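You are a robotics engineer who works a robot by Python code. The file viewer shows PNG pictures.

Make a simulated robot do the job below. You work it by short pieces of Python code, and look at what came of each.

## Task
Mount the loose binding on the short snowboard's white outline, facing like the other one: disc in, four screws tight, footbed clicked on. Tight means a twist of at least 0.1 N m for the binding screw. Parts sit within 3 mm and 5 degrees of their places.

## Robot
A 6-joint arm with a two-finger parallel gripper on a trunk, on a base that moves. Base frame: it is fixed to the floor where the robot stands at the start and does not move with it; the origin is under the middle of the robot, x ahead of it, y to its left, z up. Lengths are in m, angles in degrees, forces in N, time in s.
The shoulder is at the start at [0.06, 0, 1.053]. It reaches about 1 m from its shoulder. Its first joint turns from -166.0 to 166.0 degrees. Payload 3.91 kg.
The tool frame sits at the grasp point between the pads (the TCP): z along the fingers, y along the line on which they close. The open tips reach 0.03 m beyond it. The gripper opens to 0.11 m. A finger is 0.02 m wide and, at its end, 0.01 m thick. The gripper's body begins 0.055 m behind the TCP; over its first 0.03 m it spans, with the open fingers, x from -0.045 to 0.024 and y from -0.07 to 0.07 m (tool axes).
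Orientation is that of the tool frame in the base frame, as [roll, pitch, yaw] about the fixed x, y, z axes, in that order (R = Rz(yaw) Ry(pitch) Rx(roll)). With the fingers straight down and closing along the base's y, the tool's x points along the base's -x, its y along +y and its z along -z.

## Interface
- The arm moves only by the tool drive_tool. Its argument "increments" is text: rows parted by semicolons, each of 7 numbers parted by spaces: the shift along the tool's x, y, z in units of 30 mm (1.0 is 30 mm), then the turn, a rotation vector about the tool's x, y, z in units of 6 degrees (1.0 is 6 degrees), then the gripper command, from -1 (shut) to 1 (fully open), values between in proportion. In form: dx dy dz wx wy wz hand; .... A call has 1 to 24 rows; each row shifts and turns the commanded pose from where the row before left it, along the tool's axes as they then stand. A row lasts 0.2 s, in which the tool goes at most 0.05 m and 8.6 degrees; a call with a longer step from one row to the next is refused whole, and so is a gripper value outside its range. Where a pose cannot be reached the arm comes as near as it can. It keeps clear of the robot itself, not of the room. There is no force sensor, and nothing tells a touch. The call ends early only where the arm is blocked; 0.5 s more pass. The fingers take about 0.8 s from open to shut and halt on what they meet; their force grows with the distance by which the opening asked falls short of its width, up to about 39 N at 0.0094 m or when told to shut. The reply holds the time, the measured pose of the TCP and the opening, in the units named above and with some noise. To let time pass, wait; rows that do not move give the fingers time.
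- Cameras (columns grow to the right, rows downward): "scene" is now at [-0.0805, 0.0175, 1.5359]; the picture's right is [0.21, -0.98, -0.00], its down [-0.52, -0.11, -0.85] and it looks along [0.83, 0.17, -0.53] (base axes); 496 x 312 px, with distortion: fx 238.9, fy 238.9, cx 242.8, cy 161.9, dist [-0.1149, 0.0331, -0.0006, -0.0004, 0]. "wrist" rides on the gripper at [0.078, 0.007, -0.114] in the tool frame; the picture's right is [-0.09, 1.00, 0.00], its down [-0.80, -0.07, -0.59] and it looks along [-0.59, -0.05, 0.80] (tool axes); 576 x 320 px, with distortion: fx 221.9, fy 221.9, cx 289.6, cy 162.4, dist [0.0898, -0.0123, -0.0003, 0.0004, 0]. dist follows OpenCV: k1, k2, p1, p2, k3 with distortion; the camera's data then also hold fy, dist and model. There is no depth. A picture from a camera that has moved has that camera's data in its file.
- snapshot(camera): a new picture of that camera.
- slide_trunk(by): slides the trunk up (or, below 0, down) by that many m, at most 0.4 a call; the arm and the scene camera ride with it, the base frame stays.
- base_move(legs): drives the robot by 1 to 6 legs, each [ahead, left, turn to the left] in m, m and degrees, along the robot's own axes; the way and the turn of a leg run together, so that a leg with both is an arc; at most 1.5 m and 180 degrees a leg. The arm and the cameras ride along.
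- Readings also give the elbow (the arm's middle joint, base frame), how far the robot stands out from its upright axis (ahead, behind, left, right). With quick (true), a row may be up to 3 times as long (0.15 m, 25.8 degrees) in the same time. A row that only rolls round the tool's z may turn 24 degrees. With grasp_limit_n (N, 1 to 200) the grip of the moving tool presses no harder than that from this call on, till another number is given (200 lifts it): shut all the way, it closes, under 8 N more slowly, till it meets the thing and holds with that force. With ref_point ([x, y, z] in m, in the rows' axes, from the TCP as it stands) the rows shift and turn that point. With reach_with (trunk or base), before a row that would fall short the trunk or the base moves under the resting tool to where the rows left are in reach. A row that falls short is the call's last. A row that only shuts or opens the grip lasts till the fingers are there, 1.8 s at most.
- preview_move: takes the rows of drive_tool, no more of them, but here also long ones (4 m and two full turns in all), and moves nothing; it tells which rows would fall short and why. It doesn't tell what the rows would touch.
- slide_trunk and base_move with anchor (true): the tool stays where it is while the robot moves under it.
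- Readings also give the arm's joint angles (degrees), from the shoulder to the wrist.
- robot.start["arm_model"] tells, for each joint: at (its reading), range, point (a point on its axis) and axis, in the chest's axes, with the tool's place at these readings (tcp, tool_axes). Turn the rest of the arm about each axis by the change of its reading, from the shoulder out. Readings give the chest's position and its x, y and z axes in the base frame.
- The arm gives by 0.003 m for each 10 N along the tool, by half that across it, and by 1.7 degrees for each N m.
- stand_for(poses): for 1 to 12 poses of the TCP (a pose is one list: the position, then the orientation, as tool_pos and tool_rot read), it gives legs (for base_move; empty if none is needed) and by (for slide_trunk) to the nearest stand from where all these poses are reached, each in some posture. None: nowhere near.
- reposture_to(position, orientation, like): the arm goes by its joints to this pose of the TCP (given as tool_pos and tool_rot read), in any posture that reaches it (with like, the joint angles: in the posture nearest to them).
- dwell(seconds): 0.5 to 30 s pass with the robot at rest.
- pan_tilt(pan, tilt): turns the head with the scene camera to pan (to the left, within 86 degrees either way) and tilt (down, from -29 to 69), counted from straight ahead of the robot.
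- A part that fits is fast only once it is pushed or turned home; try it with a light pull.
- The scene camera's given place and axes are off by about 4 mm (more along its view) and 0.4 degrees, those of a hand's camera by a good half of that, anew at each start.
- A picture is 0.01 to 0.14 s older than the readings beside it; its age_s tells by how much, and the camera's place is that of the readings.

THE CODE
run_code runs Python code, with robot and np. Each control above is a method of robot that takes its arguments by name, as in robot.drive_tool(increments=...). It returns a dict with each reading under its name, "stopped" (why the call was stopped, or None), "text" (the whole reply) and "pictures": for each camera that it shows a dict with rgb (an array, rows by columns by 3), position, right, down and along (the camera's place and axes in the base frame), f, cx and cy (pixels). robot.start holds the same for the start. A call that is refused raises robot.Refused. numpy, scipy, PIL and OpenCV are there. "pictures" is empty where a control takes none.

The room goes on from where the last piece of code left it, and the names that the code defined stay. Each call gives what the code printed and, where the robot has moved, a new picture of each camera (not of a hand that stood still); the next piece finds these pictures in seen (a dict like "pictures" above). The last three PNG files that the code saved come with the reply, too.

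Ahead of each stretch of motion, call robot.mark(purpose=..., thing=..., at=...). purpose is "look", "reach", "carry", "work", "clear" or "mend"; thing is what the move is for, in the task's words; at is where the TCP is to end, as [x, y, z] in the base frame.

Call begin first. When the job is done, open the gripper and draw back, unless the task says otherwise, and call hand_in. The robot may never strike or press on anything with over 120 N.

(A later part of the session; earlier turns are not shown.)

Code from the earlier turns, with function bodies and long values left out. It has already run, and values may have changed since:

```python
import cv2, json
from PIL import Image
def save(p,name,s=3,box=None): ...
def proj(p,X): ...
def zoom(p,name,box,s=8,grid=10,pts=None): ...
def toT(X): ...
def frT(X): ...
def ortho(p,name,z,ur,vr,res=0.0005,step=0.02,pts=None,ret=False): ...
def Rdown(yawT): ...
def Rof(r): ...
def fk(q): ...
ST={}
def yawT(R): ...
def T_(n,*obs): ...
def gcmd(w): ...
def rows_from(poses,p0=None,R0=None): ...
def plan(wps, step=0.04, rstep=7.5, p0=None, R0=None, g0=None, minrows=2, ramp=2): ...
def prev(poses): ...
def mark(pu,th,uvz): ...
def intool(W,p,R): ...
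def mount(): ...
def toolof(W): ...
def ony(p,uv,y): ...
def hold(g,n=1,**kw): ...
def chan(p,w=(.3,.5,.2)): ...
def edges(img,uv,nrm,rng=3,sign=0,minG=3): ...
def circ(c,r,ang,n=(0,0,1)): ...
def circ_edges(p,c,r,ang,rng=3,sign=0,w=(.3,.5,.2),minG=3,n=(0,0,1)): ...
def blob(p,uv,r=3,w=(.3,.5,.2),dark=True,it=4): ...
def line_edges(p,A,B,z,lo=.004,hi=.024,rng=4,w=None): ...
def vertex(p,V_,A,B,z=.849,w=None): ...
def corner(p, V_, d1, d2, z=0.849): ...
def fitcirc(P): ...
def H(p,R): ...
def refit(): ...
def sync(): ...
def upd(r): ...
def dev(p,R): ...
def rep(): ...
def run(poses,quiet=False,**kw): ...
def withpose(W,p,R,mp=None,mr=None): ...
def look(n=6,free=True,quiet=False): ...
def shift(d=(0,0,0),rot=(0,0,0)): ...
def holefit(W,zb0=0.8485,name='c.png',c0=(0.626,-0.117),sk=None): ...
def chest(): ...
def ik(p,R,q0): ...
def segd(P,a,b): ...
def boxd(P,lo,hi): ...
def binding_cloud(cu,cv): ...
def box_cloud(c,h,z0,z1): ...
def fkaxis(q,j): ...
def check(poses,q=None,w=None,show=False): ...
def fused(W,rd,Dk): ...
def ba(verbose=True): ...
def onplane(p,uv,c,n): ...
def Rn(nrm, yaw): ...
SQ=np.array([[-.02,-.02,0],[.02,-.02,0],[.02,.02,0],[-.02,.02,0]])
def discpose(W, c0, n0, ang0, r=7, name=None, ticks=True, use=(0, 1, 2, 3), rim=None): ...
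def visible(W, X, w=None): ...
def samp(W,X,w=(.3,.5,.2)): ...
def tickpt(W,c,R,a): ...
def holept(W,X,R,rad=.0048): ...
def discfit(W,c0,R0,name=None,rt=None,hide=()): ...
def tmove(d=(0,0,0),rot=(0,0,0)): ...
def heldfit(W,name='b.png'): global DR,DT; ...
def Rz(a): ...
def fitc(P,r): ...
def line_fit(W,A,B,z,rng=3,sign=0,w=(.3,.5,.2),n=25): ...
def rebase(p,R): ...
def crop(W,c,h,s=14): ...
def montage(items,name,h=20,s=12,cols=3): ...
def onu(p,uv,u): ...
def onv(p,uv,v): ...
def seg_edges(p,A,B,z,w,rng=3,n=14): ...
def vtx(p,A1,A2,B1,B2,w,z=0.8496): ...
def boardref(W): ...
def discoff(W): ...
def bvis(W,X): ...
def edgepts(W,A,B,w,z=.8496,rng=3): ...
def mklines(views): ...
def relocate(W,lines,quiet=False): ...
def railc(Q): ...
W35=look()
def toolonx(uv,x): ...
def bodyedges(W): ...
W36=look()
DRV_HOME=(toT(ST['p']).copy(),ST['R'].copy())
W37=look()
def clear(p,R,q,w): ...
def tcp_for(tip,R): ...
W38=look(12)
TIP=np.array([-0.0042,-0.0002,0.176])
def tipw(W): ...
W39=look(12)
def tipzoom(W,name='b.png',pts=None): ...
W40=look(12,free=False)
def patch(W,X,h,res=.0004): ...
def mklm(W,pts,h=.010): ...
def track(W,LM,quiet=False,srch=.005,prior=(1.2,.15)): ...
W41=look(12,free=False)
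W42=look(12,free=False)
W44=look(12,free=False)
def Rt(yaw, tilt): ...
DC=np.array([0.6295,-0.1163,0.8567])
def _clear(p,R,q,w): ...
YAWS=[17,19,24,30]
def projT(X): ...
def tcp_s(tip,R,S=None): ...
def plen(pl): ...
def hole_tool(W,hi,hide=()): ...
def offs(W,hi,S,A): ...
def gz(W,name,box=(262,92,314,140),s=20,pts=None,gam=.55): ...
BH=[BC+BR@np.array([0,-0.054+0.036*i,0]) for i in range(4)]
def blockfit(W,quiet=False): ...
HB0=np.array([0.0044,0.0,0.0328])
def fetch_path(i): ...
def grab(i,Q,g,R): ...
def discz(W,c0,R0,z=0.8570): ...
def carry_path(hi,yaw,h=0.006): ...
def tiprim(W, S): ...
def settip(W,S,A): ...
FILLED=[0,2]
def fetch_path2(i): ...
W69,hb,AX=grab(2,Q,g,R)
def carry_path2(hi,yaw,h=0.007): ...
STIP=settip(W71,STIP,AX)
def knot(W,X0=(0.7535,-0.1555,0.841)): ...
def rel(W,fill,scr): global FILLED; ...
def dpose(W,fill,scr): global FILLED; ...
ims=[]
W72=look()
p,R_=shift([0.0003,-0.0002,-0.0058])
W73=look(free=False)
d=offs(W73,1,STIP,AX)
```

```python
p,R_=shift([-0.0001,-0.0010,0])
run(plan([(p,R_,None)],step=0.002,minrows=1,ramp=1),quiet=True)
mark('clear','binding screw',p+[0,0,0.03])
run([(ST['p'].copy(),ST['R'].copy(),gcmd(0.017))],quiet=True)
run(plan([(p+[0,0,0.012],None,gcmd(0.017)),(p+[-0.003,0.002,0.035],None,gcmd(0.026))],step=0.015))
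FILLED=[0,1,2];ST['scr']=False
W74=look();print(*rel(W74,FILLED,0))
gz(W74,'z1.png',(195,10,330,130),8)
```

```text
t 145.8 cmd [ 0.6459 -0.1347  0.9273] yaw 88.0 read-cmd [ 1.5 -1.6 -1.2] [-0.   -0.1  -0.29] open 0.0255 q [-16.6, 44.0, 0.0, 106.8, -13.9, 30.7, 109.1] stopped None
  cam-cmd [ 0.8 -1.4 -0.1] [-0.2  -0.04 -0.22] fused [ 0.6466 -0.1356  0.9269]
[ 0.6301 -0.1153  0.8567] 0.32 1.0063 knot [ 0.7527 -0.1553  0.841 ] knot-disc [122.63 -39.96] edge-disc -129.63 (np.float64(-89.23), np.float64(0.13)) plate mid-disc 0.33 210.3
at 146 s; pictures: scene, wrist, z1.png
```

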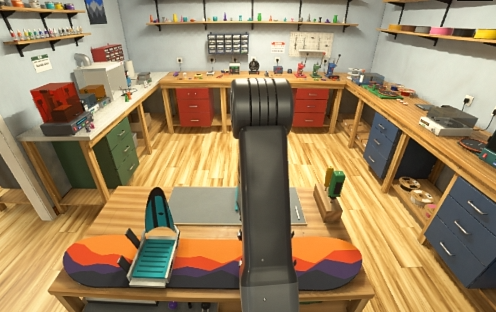

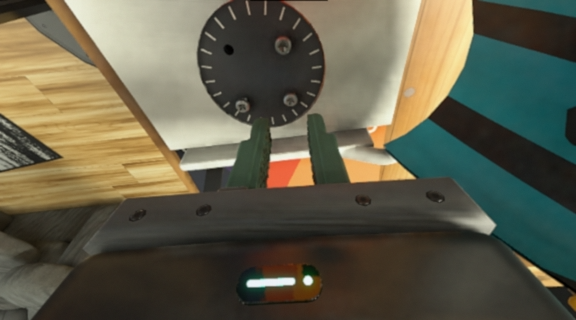

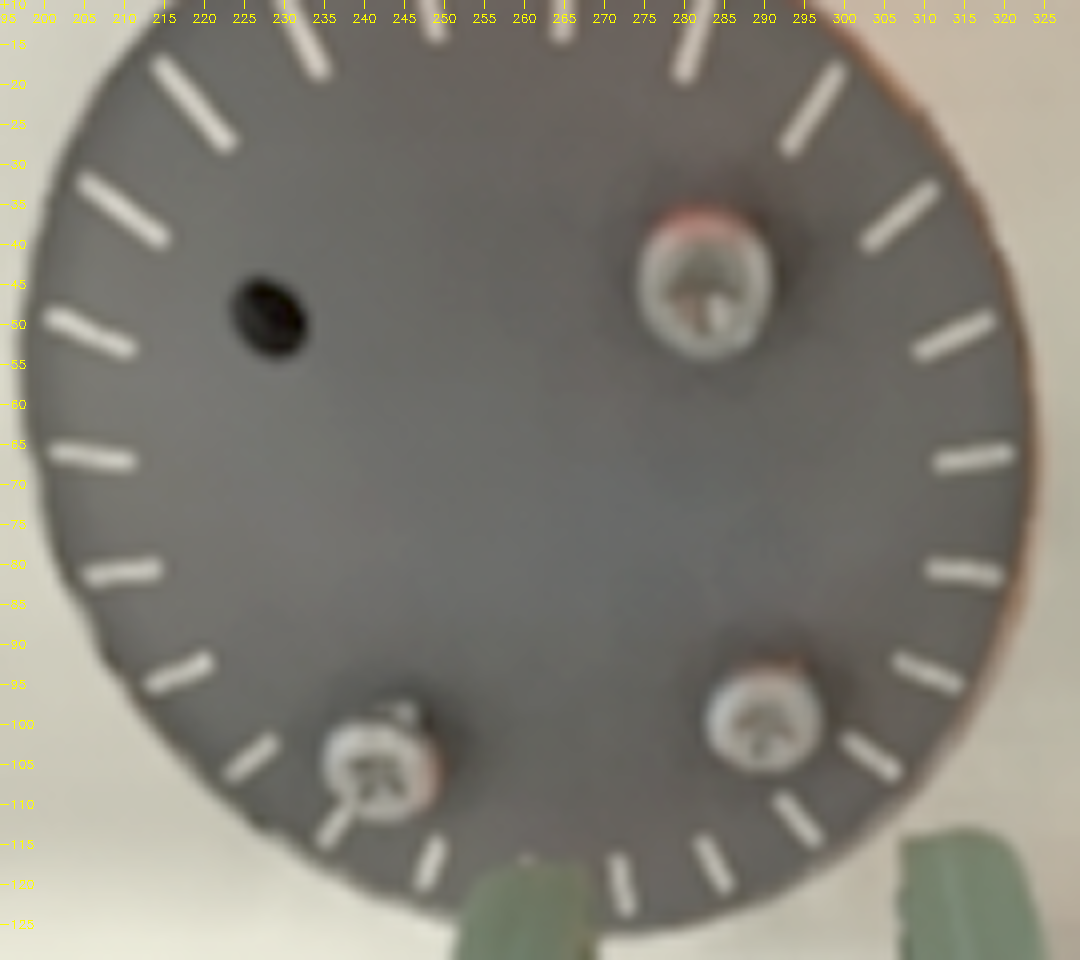

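```python
def fetch_path2(i):
    R=Rt(YAWS[i],7);g=BH[i]-toT(R@HB0);c=toT(ST['p'])
    v=g[1]
    wp=[((min(c[0],.64),c[1]+.012,0.99),None,gcmd(.026)),((0.685,-0.04,1.035),Rt(78,7),None),((0.785,0.002,1.02),Rt(56,7),None),((0.862,max(v+.015,-.055),0.98),Rt(YAWS[i]+6,7),None),((g[0]+.006,v+.002,0.94),R,None),(g+[0.001,0,0.018],R,None)]
    return plan(wp,ramp=3),g,R
pl,g,R=fetch_path2(3);check(pl);print(g,len(pl),plen(pl))
def minclear(pl):
    q=np.array(ST['q']);m=9;q7=0
    for p,R_,g_ in pl:
        q,e=ik(p,R_,q);m=min(m,min(v[1] for v in clear(p,R_,q,(g_+1)*.055).values()),9 if e<.05 else -1);q7=max(q7,abs(q[6]))
    return m,q7
m,q7=minclear(pl);print(m,q7)
if m>0.015 and q7<169:
    mark('reach','binding screw',g);run(pl)
    W75=look();Q=blockfit(W75)
    pts=[proj(Q,frT(b+[0,0,0.0095]))[0] for b in BH]
    zoom(W75,'z1.png',(220,80,360,150),9,10,pts)
```

```text
clearance {'bind': ('fing', 0.028, 5), 'other': ('cam', 0.148, 7), 'green': ('body2', 0.275, 0), 'yellow': ('body2', 0.307, 12)} end q [-21.8  64.    0.   59.6  -2.6  63.  161.3]
[ 0.852  -0.0471  0.8911] 14 0.4535207824550068
0.028 161.3024422769081
t 149.0 cmd [ 0.853  -0.0471  0.9091] yaw 30.0 read-cmd [ 1.  -1.6 -0.3] [ 0.19 -0.12  0.19] open 0.0255 q [-21.8, 63.8, 0.0, 59.8, -2.6, 62.8, 161.1] stopped None
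  cam-cmd [ 1.1 -0.2 -1.1] [0.01 0.03 0.26] fused [ 0.8537 -0.0477  0.9086]
  block n 72 med 0.07 tcp-cmd [ 1.4  0.  -0.5] x [ 0.75  0.61 -0.02  0.01  0.04 -0.  ]
at 149 s; pictures: scene, wrist, z1.png
```

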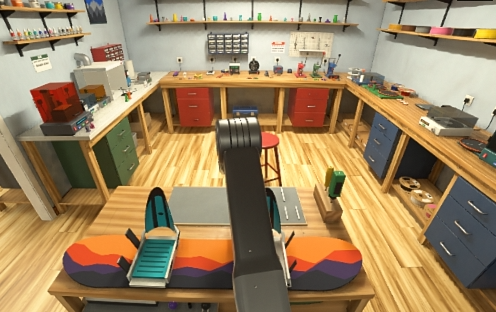

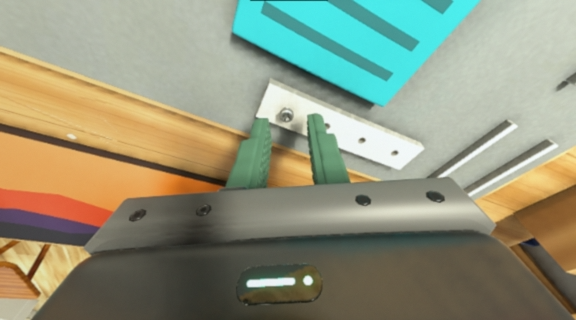

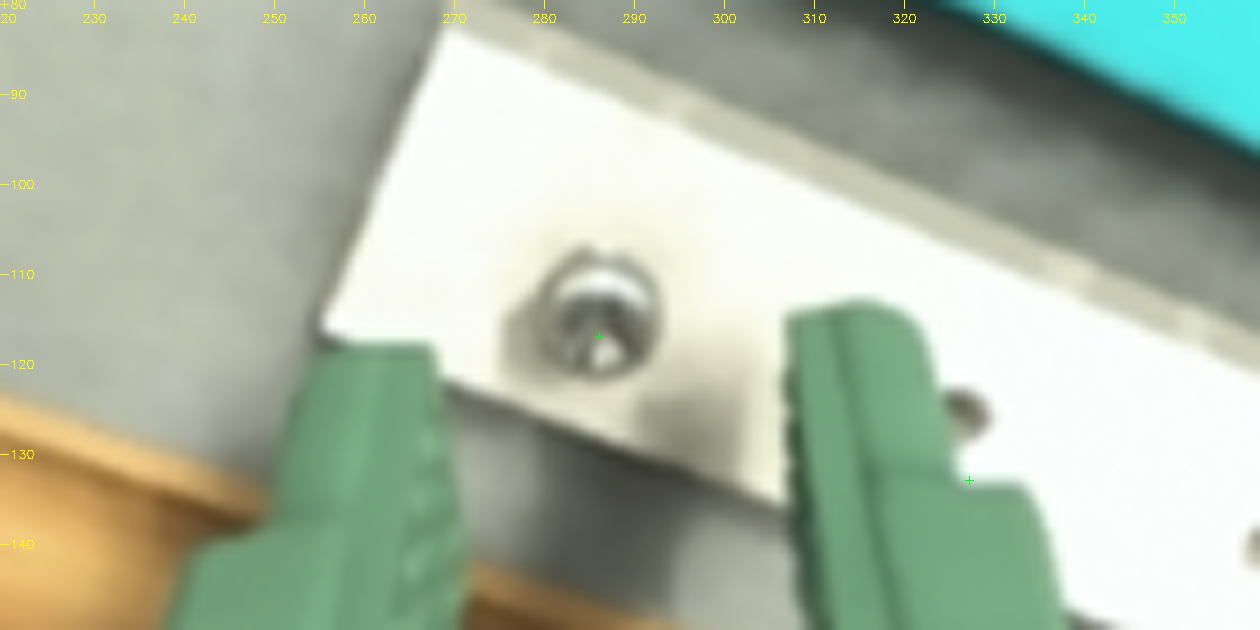

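```python
W76,hb,AX=grab(3,Q,g,R)
if 0.008<ST['open']<0.012:
    DC0=DC.copy();DC=np.array([0.6300,-0.1160,0.8567])
    mark('carry','binding screw',tcp_s(DC+SQ[3]+[0,0,-0.005],Rt(97,7)))
    run(plan([(toT(ST['p'])+np.array([0,0,0.025]),None,None)],step=0.012))
    W77=look();gz(W77,'z2.png',gam=1)
    STIP=hb+AX*0.0063;ST['scr']=True
    pl,hv,R=carry_path2(3,97);q=check(pl);print(len(pl),hv)
```

```text
t 150.9 cmd [ 0.8512 -0.0471  0.8913] yaw 30.0 read-cmd [ 1.2 -1.9 -0.4] [-0.07 -0.27 -0.38] open 0.0101 q [-21.8, 65.2, 0.0, 60.3, -2.8, 60.8, 161.8] stopped None
  cam-cmd [ 2.2 -1.   0.4] [-0.06 -0.25 -0.26] fused [ 0.8529 -0.0485  0.8913]
  block n 63 med 0.01 tcp-cmd [ 1.4 -0.  -0.1] x [-0.32  1.43 -0.13 -0.01  0.01 -0.01]
hole in tool [ 0.0039 -0.0004  0.033 ] [[287.0086 120.9204]] head [[287.123  128.8031]] tip rim [[286.5531 112.6347]]
t 152.2 cmd [ 0.8512 -0.0471  0.9163] yaw 30.0 read-cmd [ 0.9 -0.2 -1.3] [-0.07 -0.27 -0.38] open 0.0101 q [-21.8, 62.9, 0.0, 60.6, -2.8, 62.8, 161.7] stopped None
  cam-cmd [ 1.1 -1.5 -0.9] [-0.12 -0.2  -0.3 ] fused [ 0.8518 -0.0477  0.9156]
clearance {'bind': ('fing', 0.029, 14), 'other': ('cam', 0.149, 5), 'green': ('body2', 0.283, 0), 'yellow': ('body2', 0.308, 0)} end q [-22.9  45.4   0.  114.8 -19.3  21.4 112.2]
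15 [ 0.61   -0.0951  0.9032]
at 152 s; pictures: scene, wrist, z2.png
```

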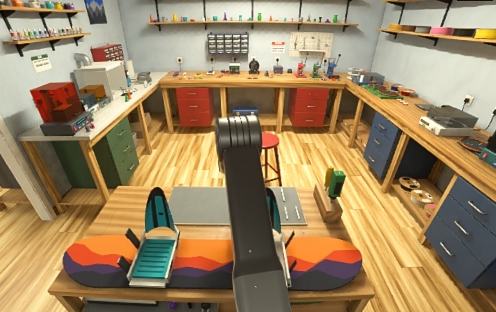

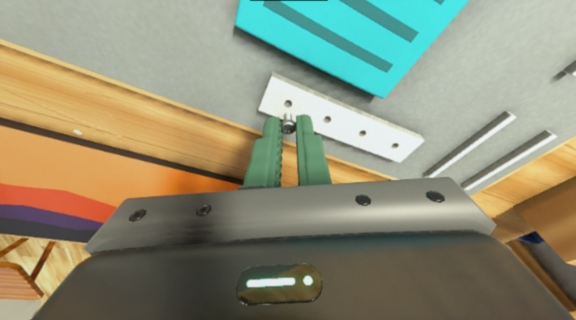

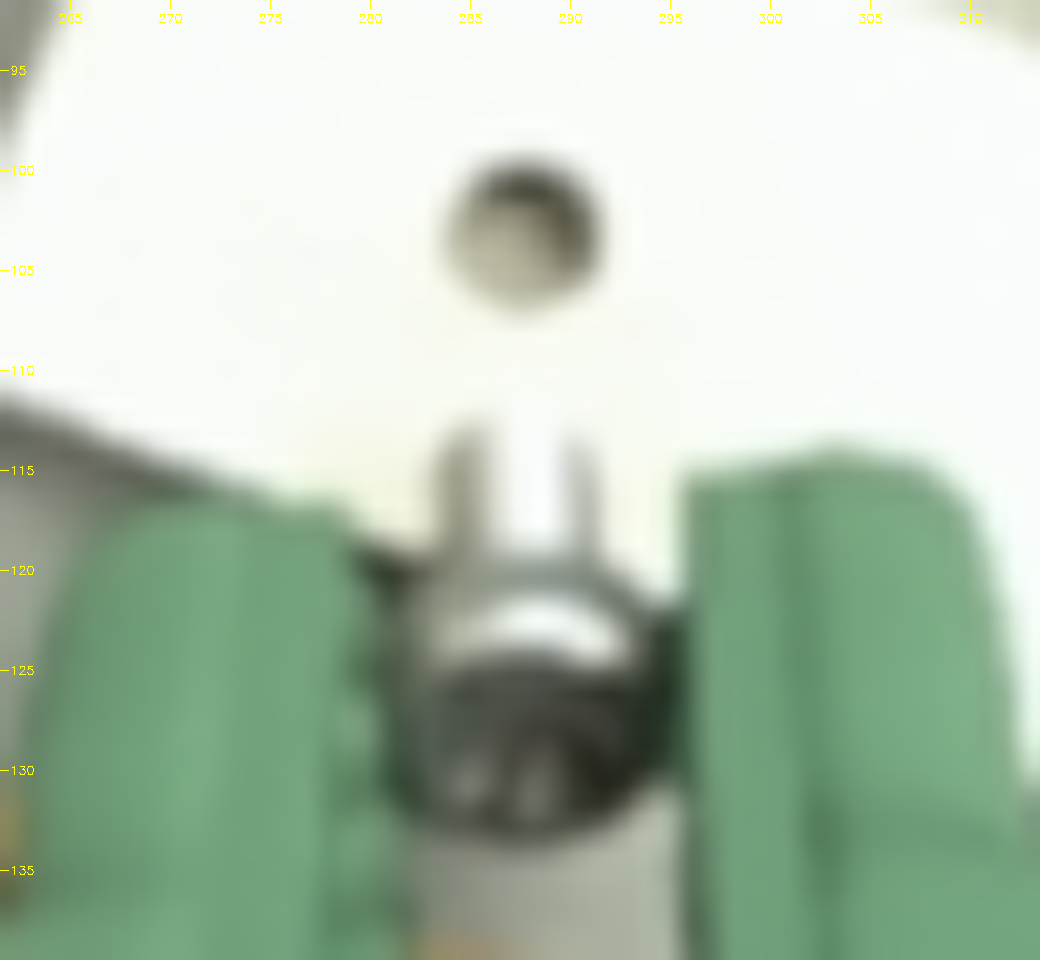

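```python
run(pl)
W78=look()
print('now',tiprim(W78,STIP),projT(STIP))
STIP=settip(W78,STIP,AX);print(STIP)
d=offs(W78,3,STIP,AX)
gz(W78,'z1.png')
```

```text
t 155.5 cmd [ 0.61   -0.0951  0.9032] yaw 97.0 read-cmd [ 1.9 -0.4 -1.7] [-0.01  0.1  -0.21] open 0.0101 q [-23.0, 45.5, 0.0, 114.5, -19.4, 21.7, 112.5] stopped None
  cam-cmd [ 2.3  0.1 -1.6] [-0.05 -0.02 -0.23] fused [ 0.6114 -0.0952  0.9021]
now (array([287.3399, 111.6482]), np.float64(9.600000000002183)) [[286.9399 116.1982]]
[ 0.0056 -0.      0.0391]
disc [ 0.6317 -0.1154  0.8567] 0.47 1.002 hole px [287.7 112.1] tip px [287.3 115. ] hole - tip (uvz mm) [ 0.3  -0.9  -5.57] axis tilt [-0.2 -0.2]
at 155 s; pictures: scene, wrist, z1.png
```

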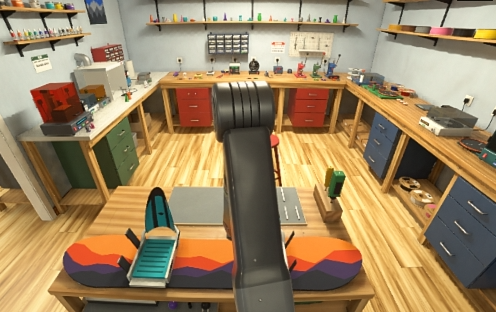

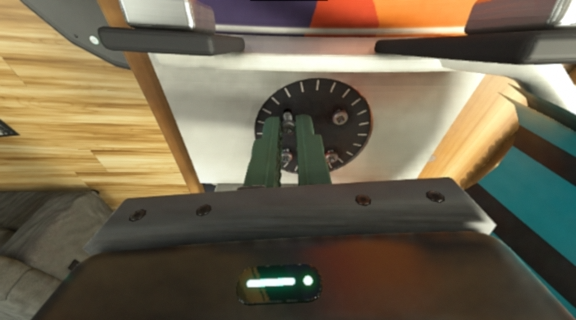

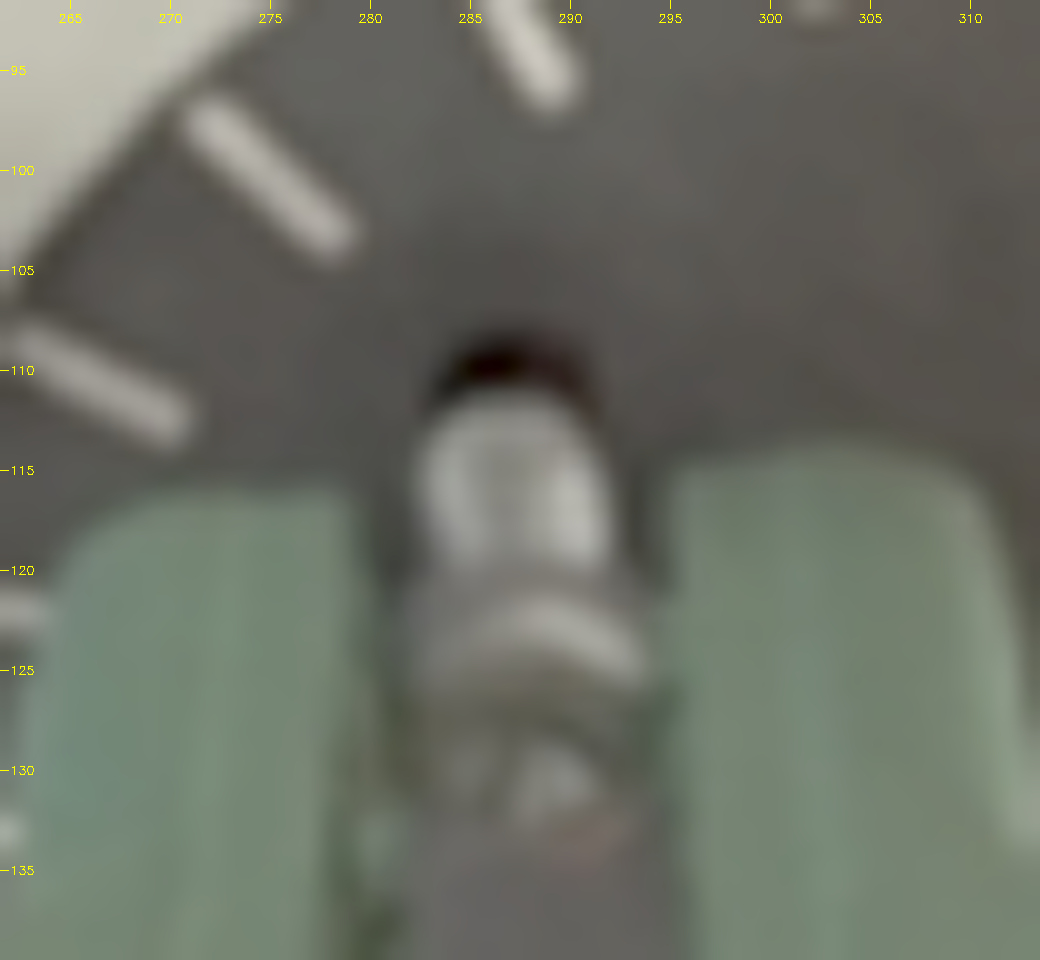

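```python
p,R_=shift(d+[-0.0004,0,0.0014])
run(plan([(p,R_,None)],step=0.004))
W79=look();d=offs(W79,3,STIP,AX)
gz(W79,'z1.png')
```

```text
t 156.3 cmd [ 0.6099 -0.096   0.899 ] yaw 97.0 read-cmd [ 0.8 -2.1 -0.9] [-0.1  -0.01 -0.3 ] open 0.0101 q [-22.8, 46.2, 0.0, 114.6, -20.0, 21.0, 113.1] stopped None
  cam-cmd [ 1.5 -0.6 -0.9] [-0.05  0.05 -0.22] fused [ 0.6107 -0.0969  0.8984]
disc [ 0.6304 -0.1168  0.8567] 0.3 1.0026 hole px [286.9 114.2] tip px [287.3 115. ] hole - tip (uvz mm) [-0.3  -0.43 -1.84] axis tilt [-0.2 -0.3]
at 156 s; pictures: scene, wrist, z1.png
```

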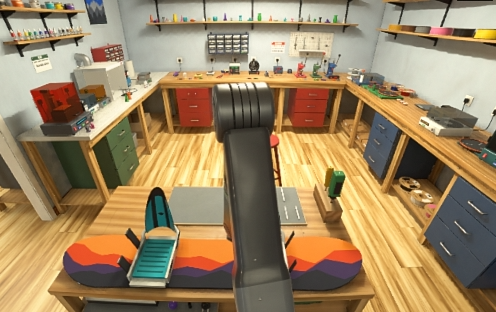

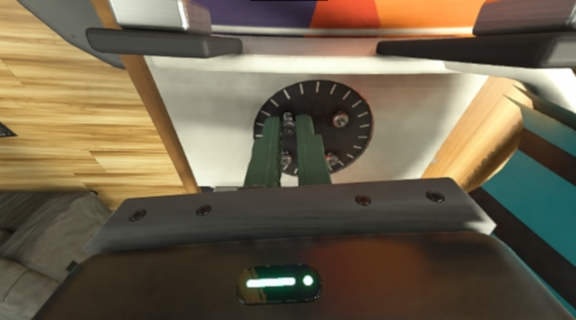

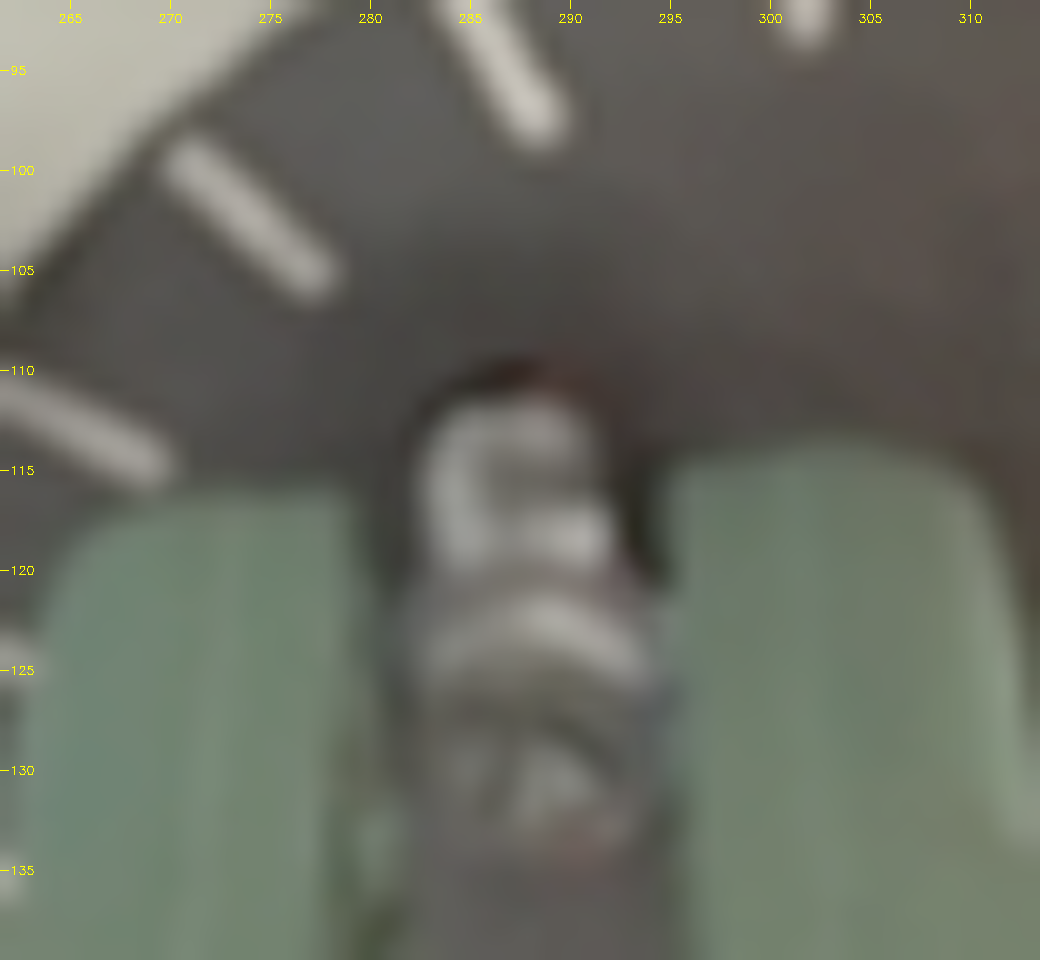

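```python
p,R_=shift([-0.0006,-0.0004,-0.0063])
run(plan([(p,R_,None)],step=0.002))
W80=look(free=False);d=offs(W80,3,STIP,AX)
gz(W80,'z1.png')
```

```text
t 157.8 cmd [ 0.6093 -0.0964  0.8927] yaw 97.0 read-cmd [ 1.1 -0.  -0.9] [-0.1  -0.01 -0.2 ] open 0.0101 q [-22.7, 47.1, 0.0, 114.9, -21.3, 19.7, 114.3] stopped None
  cam-cmd [ 0.1 -1.5 -1.1] [-0.15  0.   -0.23] fused [ 0.6099 -0.0972  0.8917]
disc [ 0.6308 -0.1164  0.8567] 0.45 1.0009 hole px [288.6 118.4] tip px [287.3 115. ] hole - tip (uvz mm) [0.86 0.08 4.63] axis tilt [-0.2 -0.3]
at 158 s; pictures: scene, wrist, z1.png
```

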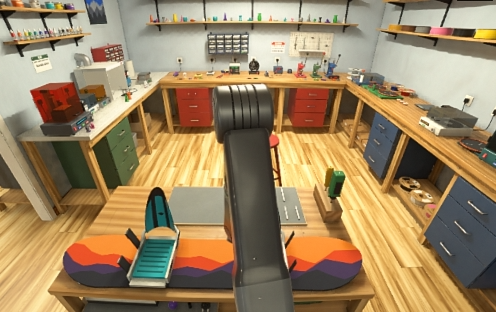

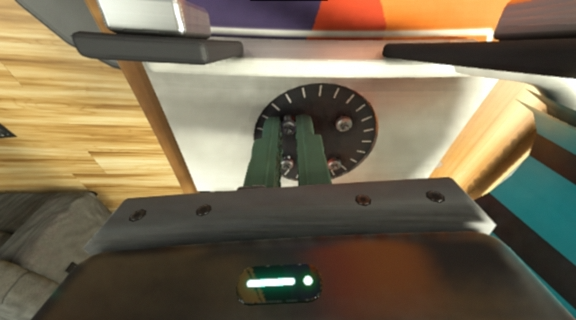

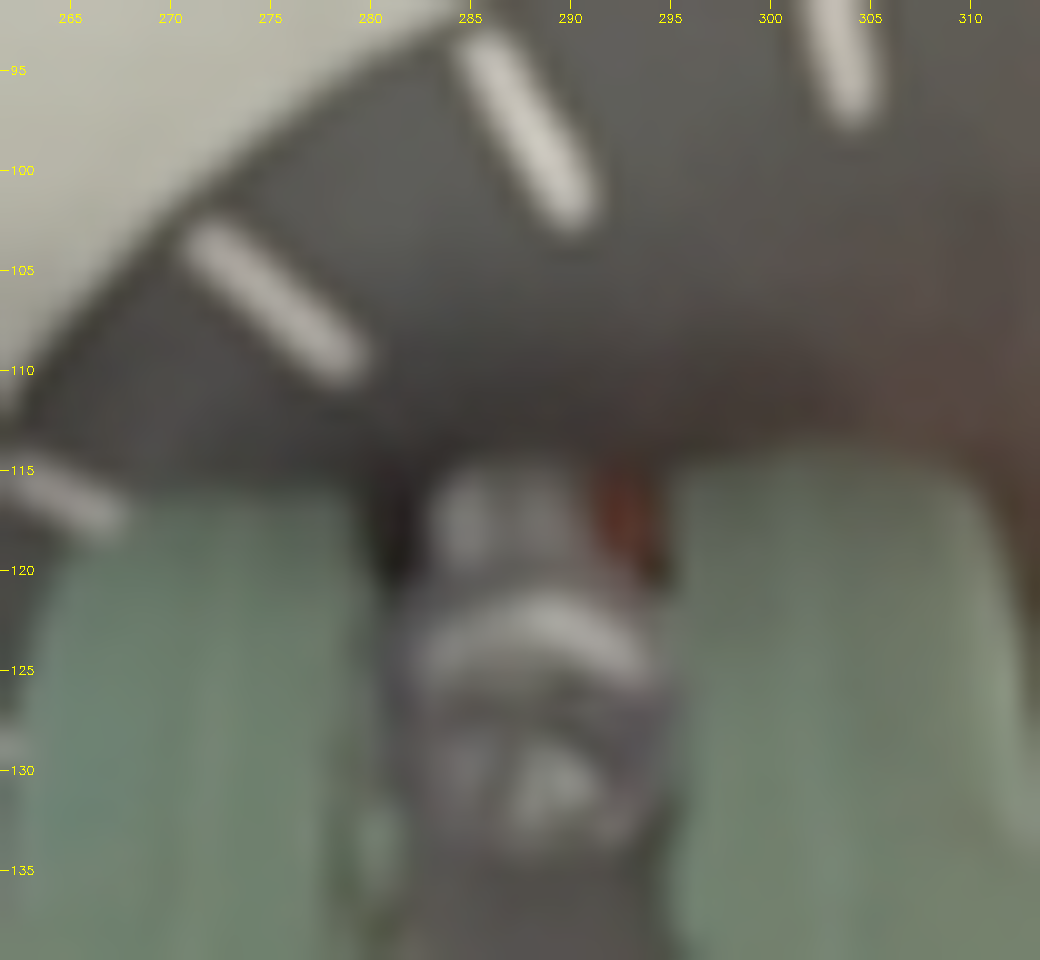

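```python
p=toT(ST['p'])
mark('clear','binding screw',p+[0.004,-0.012,0.06])
run([(ST['p'].copy(),ST['R'].copy(),gcmd(0.017))],quiet=True)
run(plan([(p+[0,0,0.014],None,gcmd(0.017)),(p+[0.008,-0.025,0.065],Rt(95,5),gcmd(0.062))],step=0.02),grasp_limit_n=200)
FILLED=[0,1,2,3];ST['scr']=False
W81=look();print(*rel(W81,FILLED,0))
save(W81,'w.png',2)
Q,c,a=dpose(W81,FILLED,0)
im=ortho(Q,None,0.8567+.0075,(c[0]-.035,c[0]+.035),(c[1]-.035,c[1]+.035),0.00008,.01,c+SQ@Rz(a).T);Image.fromarray((255*(im/255.)**.6).astype(np.uint8)).save('o.png')
```

```text
t 160.1 cmd [ 0.6173 -0.1214  0.9577] yaw 95.0 read-cmd [-0.8 -0.5 -1.1] [ 0.12 -0.19  0.02] open 0.0623 q [-18.1, 37.3, 0.0, 111.3, -9.4, 31.7, 99.4] stopped None
  cam-cmd [-1.3 -1.4 -0.7] [ 0.09 -0.17  0.04] fused [ 0.6166 -0.1221  0.9571]
[ 0.6307 -0.116   0.8567] 0.5 1.0001 knot [ 0.7535 -0.156   0.841 ] knot-disc [122.81 -40.01] edge-disc -130.92 (np.float64(-89.07), np.float64(0.34)) plate mid-disc 0.25 210.5
at 160 s; pictures: scene, wrist, w.png, o.png
```

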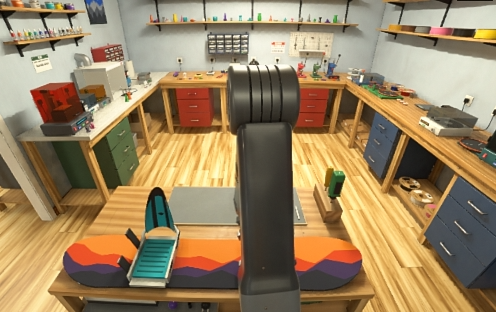

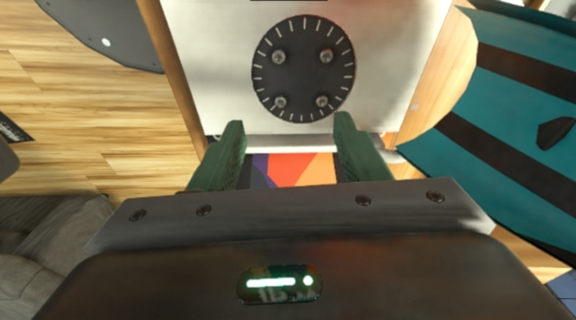

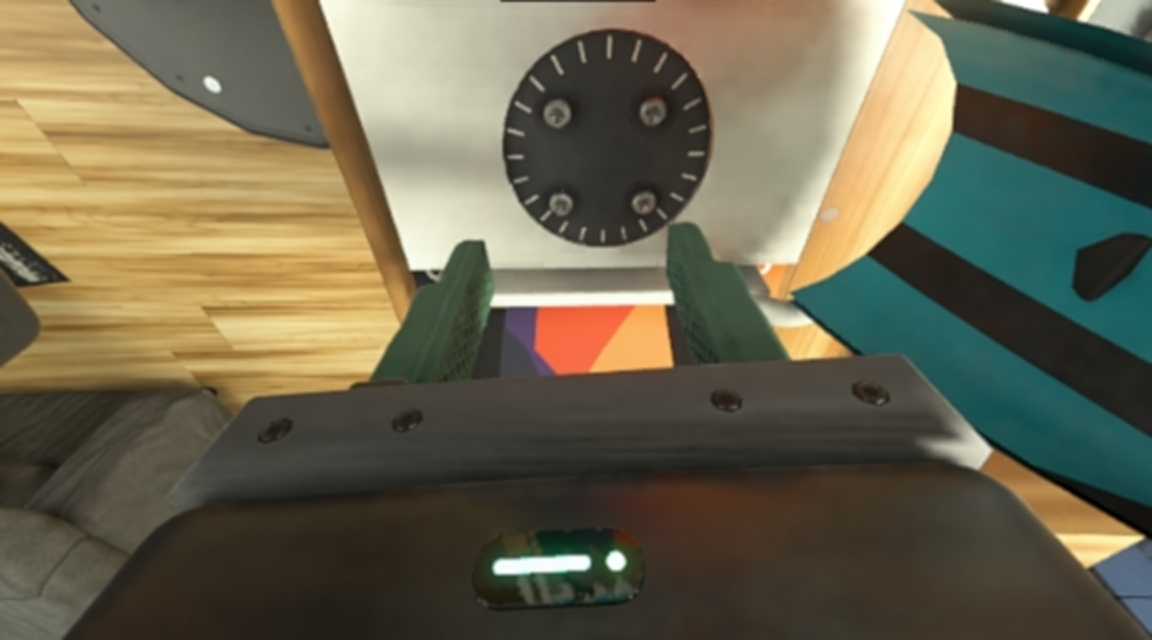

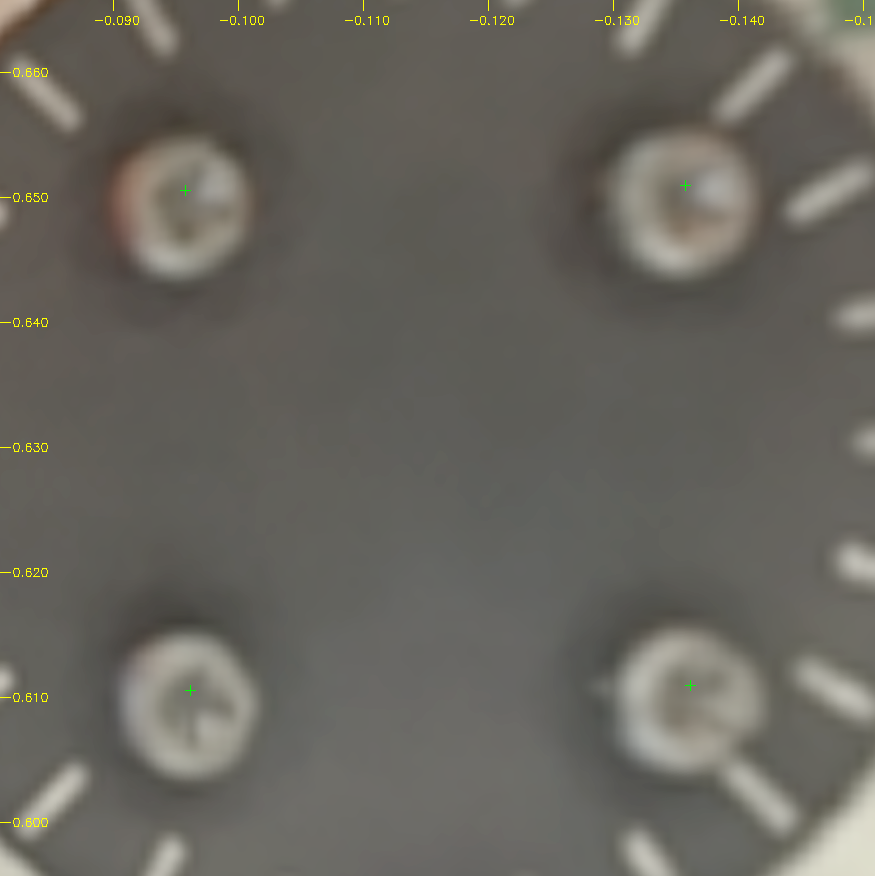

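```python
ims=[]
for k in ['W34','W48']:
    im=ortho(globals()[k],None,1.067,(0.84,0.915),(-0.45,-0.375),0.00015,0.01,[(0.8776,-0.4135)]).copy();cv2.putText(im,k,(400,480),0,.6,(255,0,0),2);ims.append(im)
Image.fromarray(np.hstack(ims)).save('o.png')
print(DRV_HOME,TIP)
R=Rdown(90.2)
wp=[((0.63,-0.15,1.02),Rt(93,2),None),((0.72,-0.28,1.11),R,None),((0.84,-0.39,1.135),R,None),((0.8781,-0.4078,1.112),R,None)]
pl=plan(wp,ramp=3);check(pl);print(len(pl))
for k in ['W39','W40','W41','W42','W44']:
    W=globals()[k];print(k,toT(W['cmd'][0]),toT(W['tp']))
```

```text
(array([ 0.8781, -0.4078,  1.0185]), array([[-0.2096,  0.9778,  0.    ],
       [ 0.9778,  0.2096, -0.    ],
       [-0.    , -0.    , -1.    ]])) [-0.0042 -0.0002  0.176 ]
clearance {'bind': ('fing', 0.052, 2), 'other': ('cam', 0.221, 0), 'green': ('fing', 0.013, 13), 'yellow': ('fing', 0.056, 13)} end q [ 9.9 62.5  0.  26.6  0.1 90.9 68. ]
14
W39 [ 0.8525 -0.1495  1.0453] [ 0.8519 -0.1501  1.0443]
W40 [ 0.8539 -0.1497  1.0388] [ 0.8527 -0.151   1.0385]
W41 [ 0.8532 -0.1497  1.0363] [ 0.8534 -0.1499  1.036 ]
W42 [ 0.8532 -0.1497  1.0338] [ 0.8535 -0.1499  1.0358]
W44 [ 0.8532 -0.1497  1.0313] [ 0.8531 -0.1504  1.0352]
at 160 s; pictures: o.png
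```

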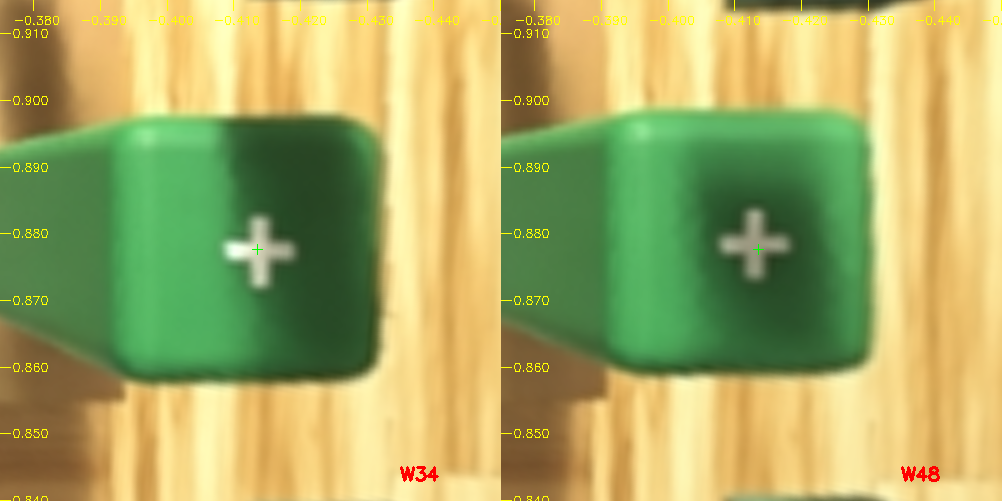

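```python
wp=[((0.63,-0.15,1.02),Rt(93,2),None),((0.72,-0.28,1.11),R,None),((0.83,-0.385,1.14),R,None),((0.877,-0.4072,1.115),R,None),((0.8783,-0.4076,1.08),R,None),((0.8783,-0.4076,1.0185),R,None)]
pl=plan(wp,ramp=3);check(pl,show=True)
```

```text
0 [ 0.6187 -0.1257  0.9702] 95 [-17.  36.   0. 110.  -8.  34.  97.] {'bind': ('fing', np.float64(0.062)), 'other': ('cam', np.float64(0.221)), 'green': ('body2', np.float64(0.296)), 'yellow': ('body2', np.float64(0.368))}
1 [ 0.6228 -0.1352  0.9942] 94 [-15.  33.   0. 108.  -5.  39.  94.] {'bind': ('fing', np.float64(0.056)), 'other': ('cam', np.float64(0.244)), 'green': ('body2', np.float64(0.284)), 'yellow': ('body2', np.float64(0.36))}
2 [ 0.6313 -0.1526  1.0234] 93 [-12.  30.   0. 104.  -3.  45.  89.] {'bind': ('fing', np.float64(0.053)), 'other': ('cam', np.float64(0.278)), 'green': ('body2', np.float64(0.266)), 'yellow': ('body', np.float64(0.344))}
3 [ 0.6442 -0.1752  1.047 ] 92 [ -9.  29.   0. 100.  -2.  50.  86.] {'bind': ('fing', np.float64(0.053)), 'other': ('cam', np.float64(0.312)), 'green': ('body', np.float64(0.243)), 'yellow': ('body', np.float64(0.324))}
4 [ 0.6616 -0.2021  1.0681] 92 [-5. 30.  0. 95. -1. 55. 82.] {'bind': ('fing', np.float64(0.053)), 'other': ('cam', np.float64(0.348)), 'green': ('body', np.float64(0.215)), 'yellow': ('body', np.float64(0.301))}
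5 [ 0.6819 -0.2312  1.0864] 91 [-1. 31.  0. 89. -1. 60. 79.] {'bind': ('fing', np.float64(0.076)), 'other': ('cam', np.float64(0.384)), 'green': ('body', np.float64(0.187)), 'yellow': ('body', np.float64(0.276))}
6 [ 0.7039 -0.2602  1.1014] 91 [ 2. 33.  0. 82. -0. 65. 76.] {'bind': ('fing', np.float64(0.106)), 'other': ('cam', np.float64(0.417)), 'green': ('body', np.float64(0.162)), 'yellow': ('fing', np.float64(0.246))}
7 [ 0.726  -0.2871  1.1128] 90 [ 4. 36.  0. 75.  0. 69. 74.] {'bind': ('fing', np.float64(0.134)), 'other': ('cam', np.float64(0.447)), 'green': ('fing', np.float64(0.131)), 'yellow': ('fing', np.float64(0.216))}
8 [ 0.7503 -0.3147  1.123 ] 90 [ 6. 39.  0. 68.  0. 73. 72.] {'bind': ('fing', np.float64(0.164)), 'other': ('cam', np.float64(0.476)), 'green': ('fing', np.float64(0.096)), 'yellow': ('fing', np.float64(0.185))}
9 [ 0.7769 -0.3421  1.1319] 90 [ 8. 43.  0. 59.  0. 77. 70.] {'bind': ('fing', np.float64(0.193)), 'other': ('cam', np.float64(0.507)), 'green': ('fing', np.float64(0.064)), 'yellow': ('fing', np.float64(0.156))}
10 [ 0.8049 -0.3671  1.1381] 90 [ 9. 48.  0. 50.  0. 82. 69.] {'bind': ('cam', np.float64(0.218)), 'other': ('cam', np.float64(0.535)), 'green': ('fing', np.float64(0.043)), 'yellow': ('fing', np.float64(0.129))}
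11 [ 0.8339 -0.3873  1.1398] 90 [10. 53.  0. 40.  0. 87. 68.] {'bind': ('cam', np.float64(0.232)), 'other': ('fore', np.float64(0.536)), 'green': ('fing', np.float64(0.04)), 'yellow': ('fing', np.float64(0.106))}
12 [ 0.8703 -0.4045  1.1247] 90 [10. 60.  0. 28.  0. 91. 68.] {'bind': ('cam', np.float64(0.237)), 'other': ('fore', np.float64(0.525)), 'green': ('fing', np.float64(0.025)), 'yellow': ('fing', np.float64(0.071))}
13 [ 0.8781 -0.4075  1.0944] 90 [10. 63.  0. 28.  0. 89. 68.] {'bind': ('cam', np.float64(0.221)), 'other': ('fore', np.float64(0.514)), 'green': ('fing', np.float64(0.006)), 'yellow': ('fing', np.float64(0.043))}
14 [ 0.8783 -0.4076  1.0559] 90 [10. 64.  0. 32.  0. 84. 68.] {'bind': ('cam', np.float64(0.2)), 'other': ('fore', np.float64(0.503)), 'green': ('fing', np.float64(0.006)), 'yellow': ('fing', np.float64(0.031))}
15 [ 0.8783 -0.4076  1.031 ] 90 [10. 66.  0. 33.  0. 81. 68.] {'bind': ('cam', np.float64(0.189)), 'other': ('fore', np.float64(0.496)), 'green': ('fing', np.float64(0.006)), 'yellow': ('fing', np.float64(0.031))}
16 [ 0.8783 -0.4076  1.0185] 90 [10. 66.  0. 34.  0. 80. 68.] {'bind': ('cam', np.float64(0.184)), 'other': ('fore', np.float64(0.493)), 'green': ('body', np.float64(0.003)), 'yellow': ('fing', np.float64(0.031))}
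clearance {'bind': ('fing', 0.053, 2), 'other': ('cam', 0.221, 0), 'green': ('body', 0.003, 16), 'yellow': ('fing', 0.031, 14)} end q [ 9.9 66.3  0.  33.9  0.1 79.8 68.1]
at 160 s; pictures: none, as the robot has not moved
```

```python
wp=[((0.63,-0.15,1.02),Rt(93,2),None),((0.72,-0.28,1.11),R,None),((0.83,-0.385,1.135),R,None),((0.8783,-0.4076,1.11),R,None)]
p1=plan(wp,ramp=3);p2=plan([((0.8783,-0.4076,1.0185),R,None)],step=0.025,p0=p1[-1][0],R0=R)
mark('reach','power driver',(0.8783,-0.4076,1.0185))
run(p1+p2)
W82=look()
run([(ST['p'].copy(),ST['R'].copy(),-1.0)],grasp_limit_n=200)
W83=look(free=False)
Image.fromarray(np.vstack([np.hstack([W35['rgb'],W36['rgb']]),np.hstack([W82['rgb'],W83['rgb']])])).save('o.png')
```

```text
t 164.6 cmd [ 0.8783 -0.4076  1.0185] yaw 90.2 read-cmd [ 0.5 -2.1 -1.4] [-0.   0.1  0. ] open 0.0623 q [10.0, 65.9, 0.0, 34.4, 0.0, 79.5, 68.1] stopped None
  cam-cmd [-0.7 -2.3 -1.9] [0.02 0.01 0.03] fused [ 0.8782 -0.4091  1.0174]
t 165.8 cmd [ 0.8783 -0.4076  1.0185] yaw 90.2 read-cmd [ 0.1 -1.6 -1.2] [-0.   0.2  0. ] open 0.0417 q [9.9, 65.8, 0.0, 34.6, 0.0, 79.5, 68.1] stopped None
  cam-cmd [-1.2 -1.9 -1.7] [0.01 0.08 0.03] fused [ 0.8778 -0.4093  1.0171]
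at 166 s; pictures: scene, wrist, o.png
```

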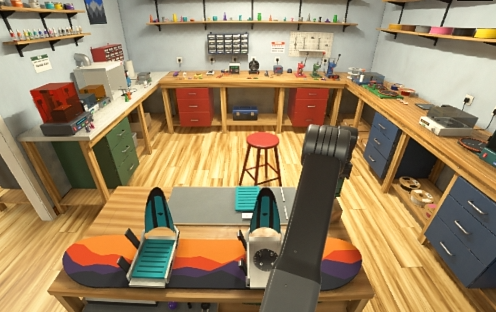

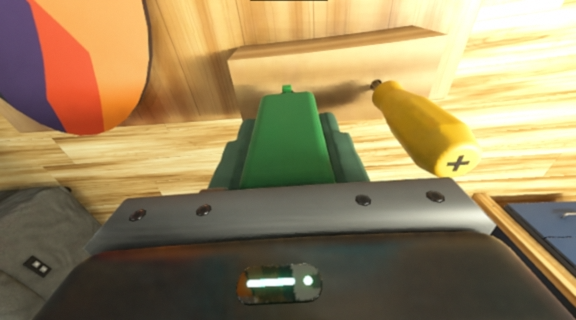

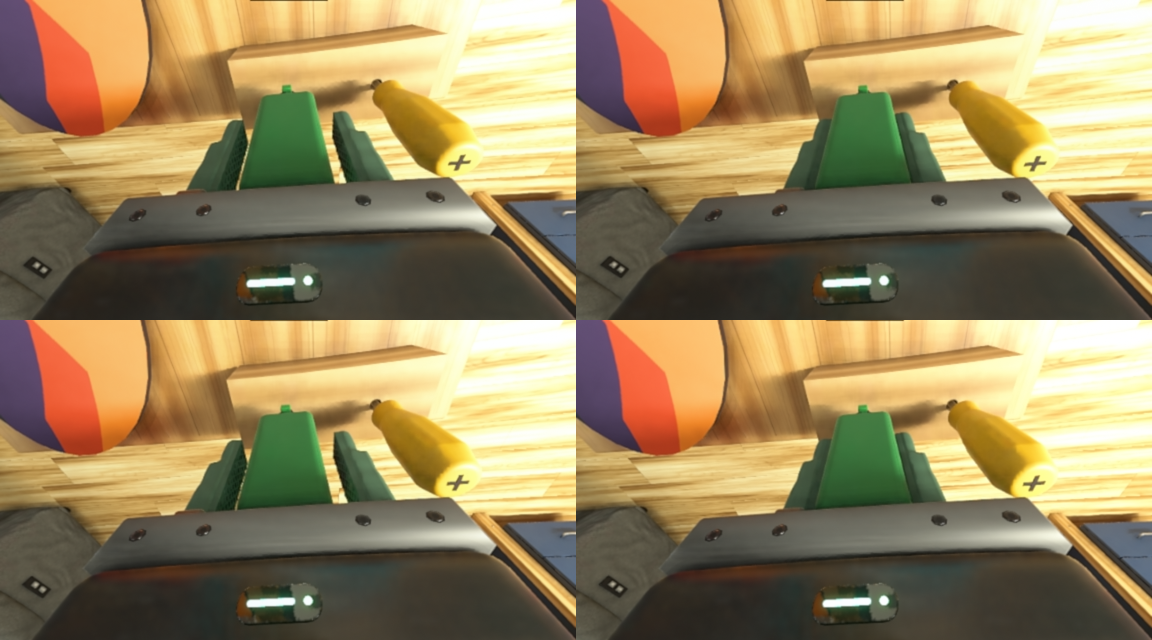

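```python
ST['drv']=True
SC=np.array([0.6294,-0.1161,0.8657]);SP=SC+SQ@Rz(0.4).T
mark('carry','power driver',tcp_for(SP[0]+[0,0,-0.008],R))
run(plan([(toT(ST['p'])+[0,0,0.10],None,None)],step=0.03))
W84=look()
montage([(W37,(288,78)),(W84,(288,78)),(W38,(288,78)),(W39,(288,78)),(W40,(288,78)),(W41,(288,78)),(W42,(288,78)),(W44,(288,78))],'m.png',h=14,s=12,cols=4)
for k in ['W38','W39','W40','W41','W42','W44']:
    W=globals()[k];Q=blockfit(W,True);b=(frT(BH[0]+[0,0,.0097])-Q['tp'])@Q['tR'];print(k,toT(Q['tp']-W['cmd'][0]).round(4),b,projT(b))
```

```text
t 167.2 cmd [ 0.8783 -0.4076  1.1185] yaw 90.2 read-cmd [-0.4 -3.  -1.1] [0.1 0.2 0. ] open 0.0417 q [10.0, 61.9, 0.0, 26.4, 0.1, 91.7, 68.0] stopped None
  cam-cmd [-1.4 -2.4 -0.7] [0.05 0.03 0.06] fused [ 0.8777 -0.4094  1.1179]
W38 [ 0.0007 -0.0048 -0.0025] [0.0024 0.0007 0.2128] [[288.7716  61.6926]]
W39 [-0.0003 -0.0017 -0.0021] [-0.0038  0.0016  0.1755] [[289.8885  74.5404]]
W40 [ 0.0005 -0.0032 -0.0014] [-0.0021 -0.0008  0.1697] [[287.8753  74.6611]]
W41 [ 0.0002 -0.0004 -0.0009] [-0.0048  0.0002  0.1678] [[288.8769  77.3978]]
W42 [ 0.0004 -0.0002  0.0009] [-0.0047 -0.0001  0.1671] [[288.5956  77.5294]]
W44 [ 0.0005 -0.0038  0.0019] [-0.0011 -0.0007  0.1656] [[287.837   74.7893]]
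at 167 s; pictures: scene, wrist, m.png
```

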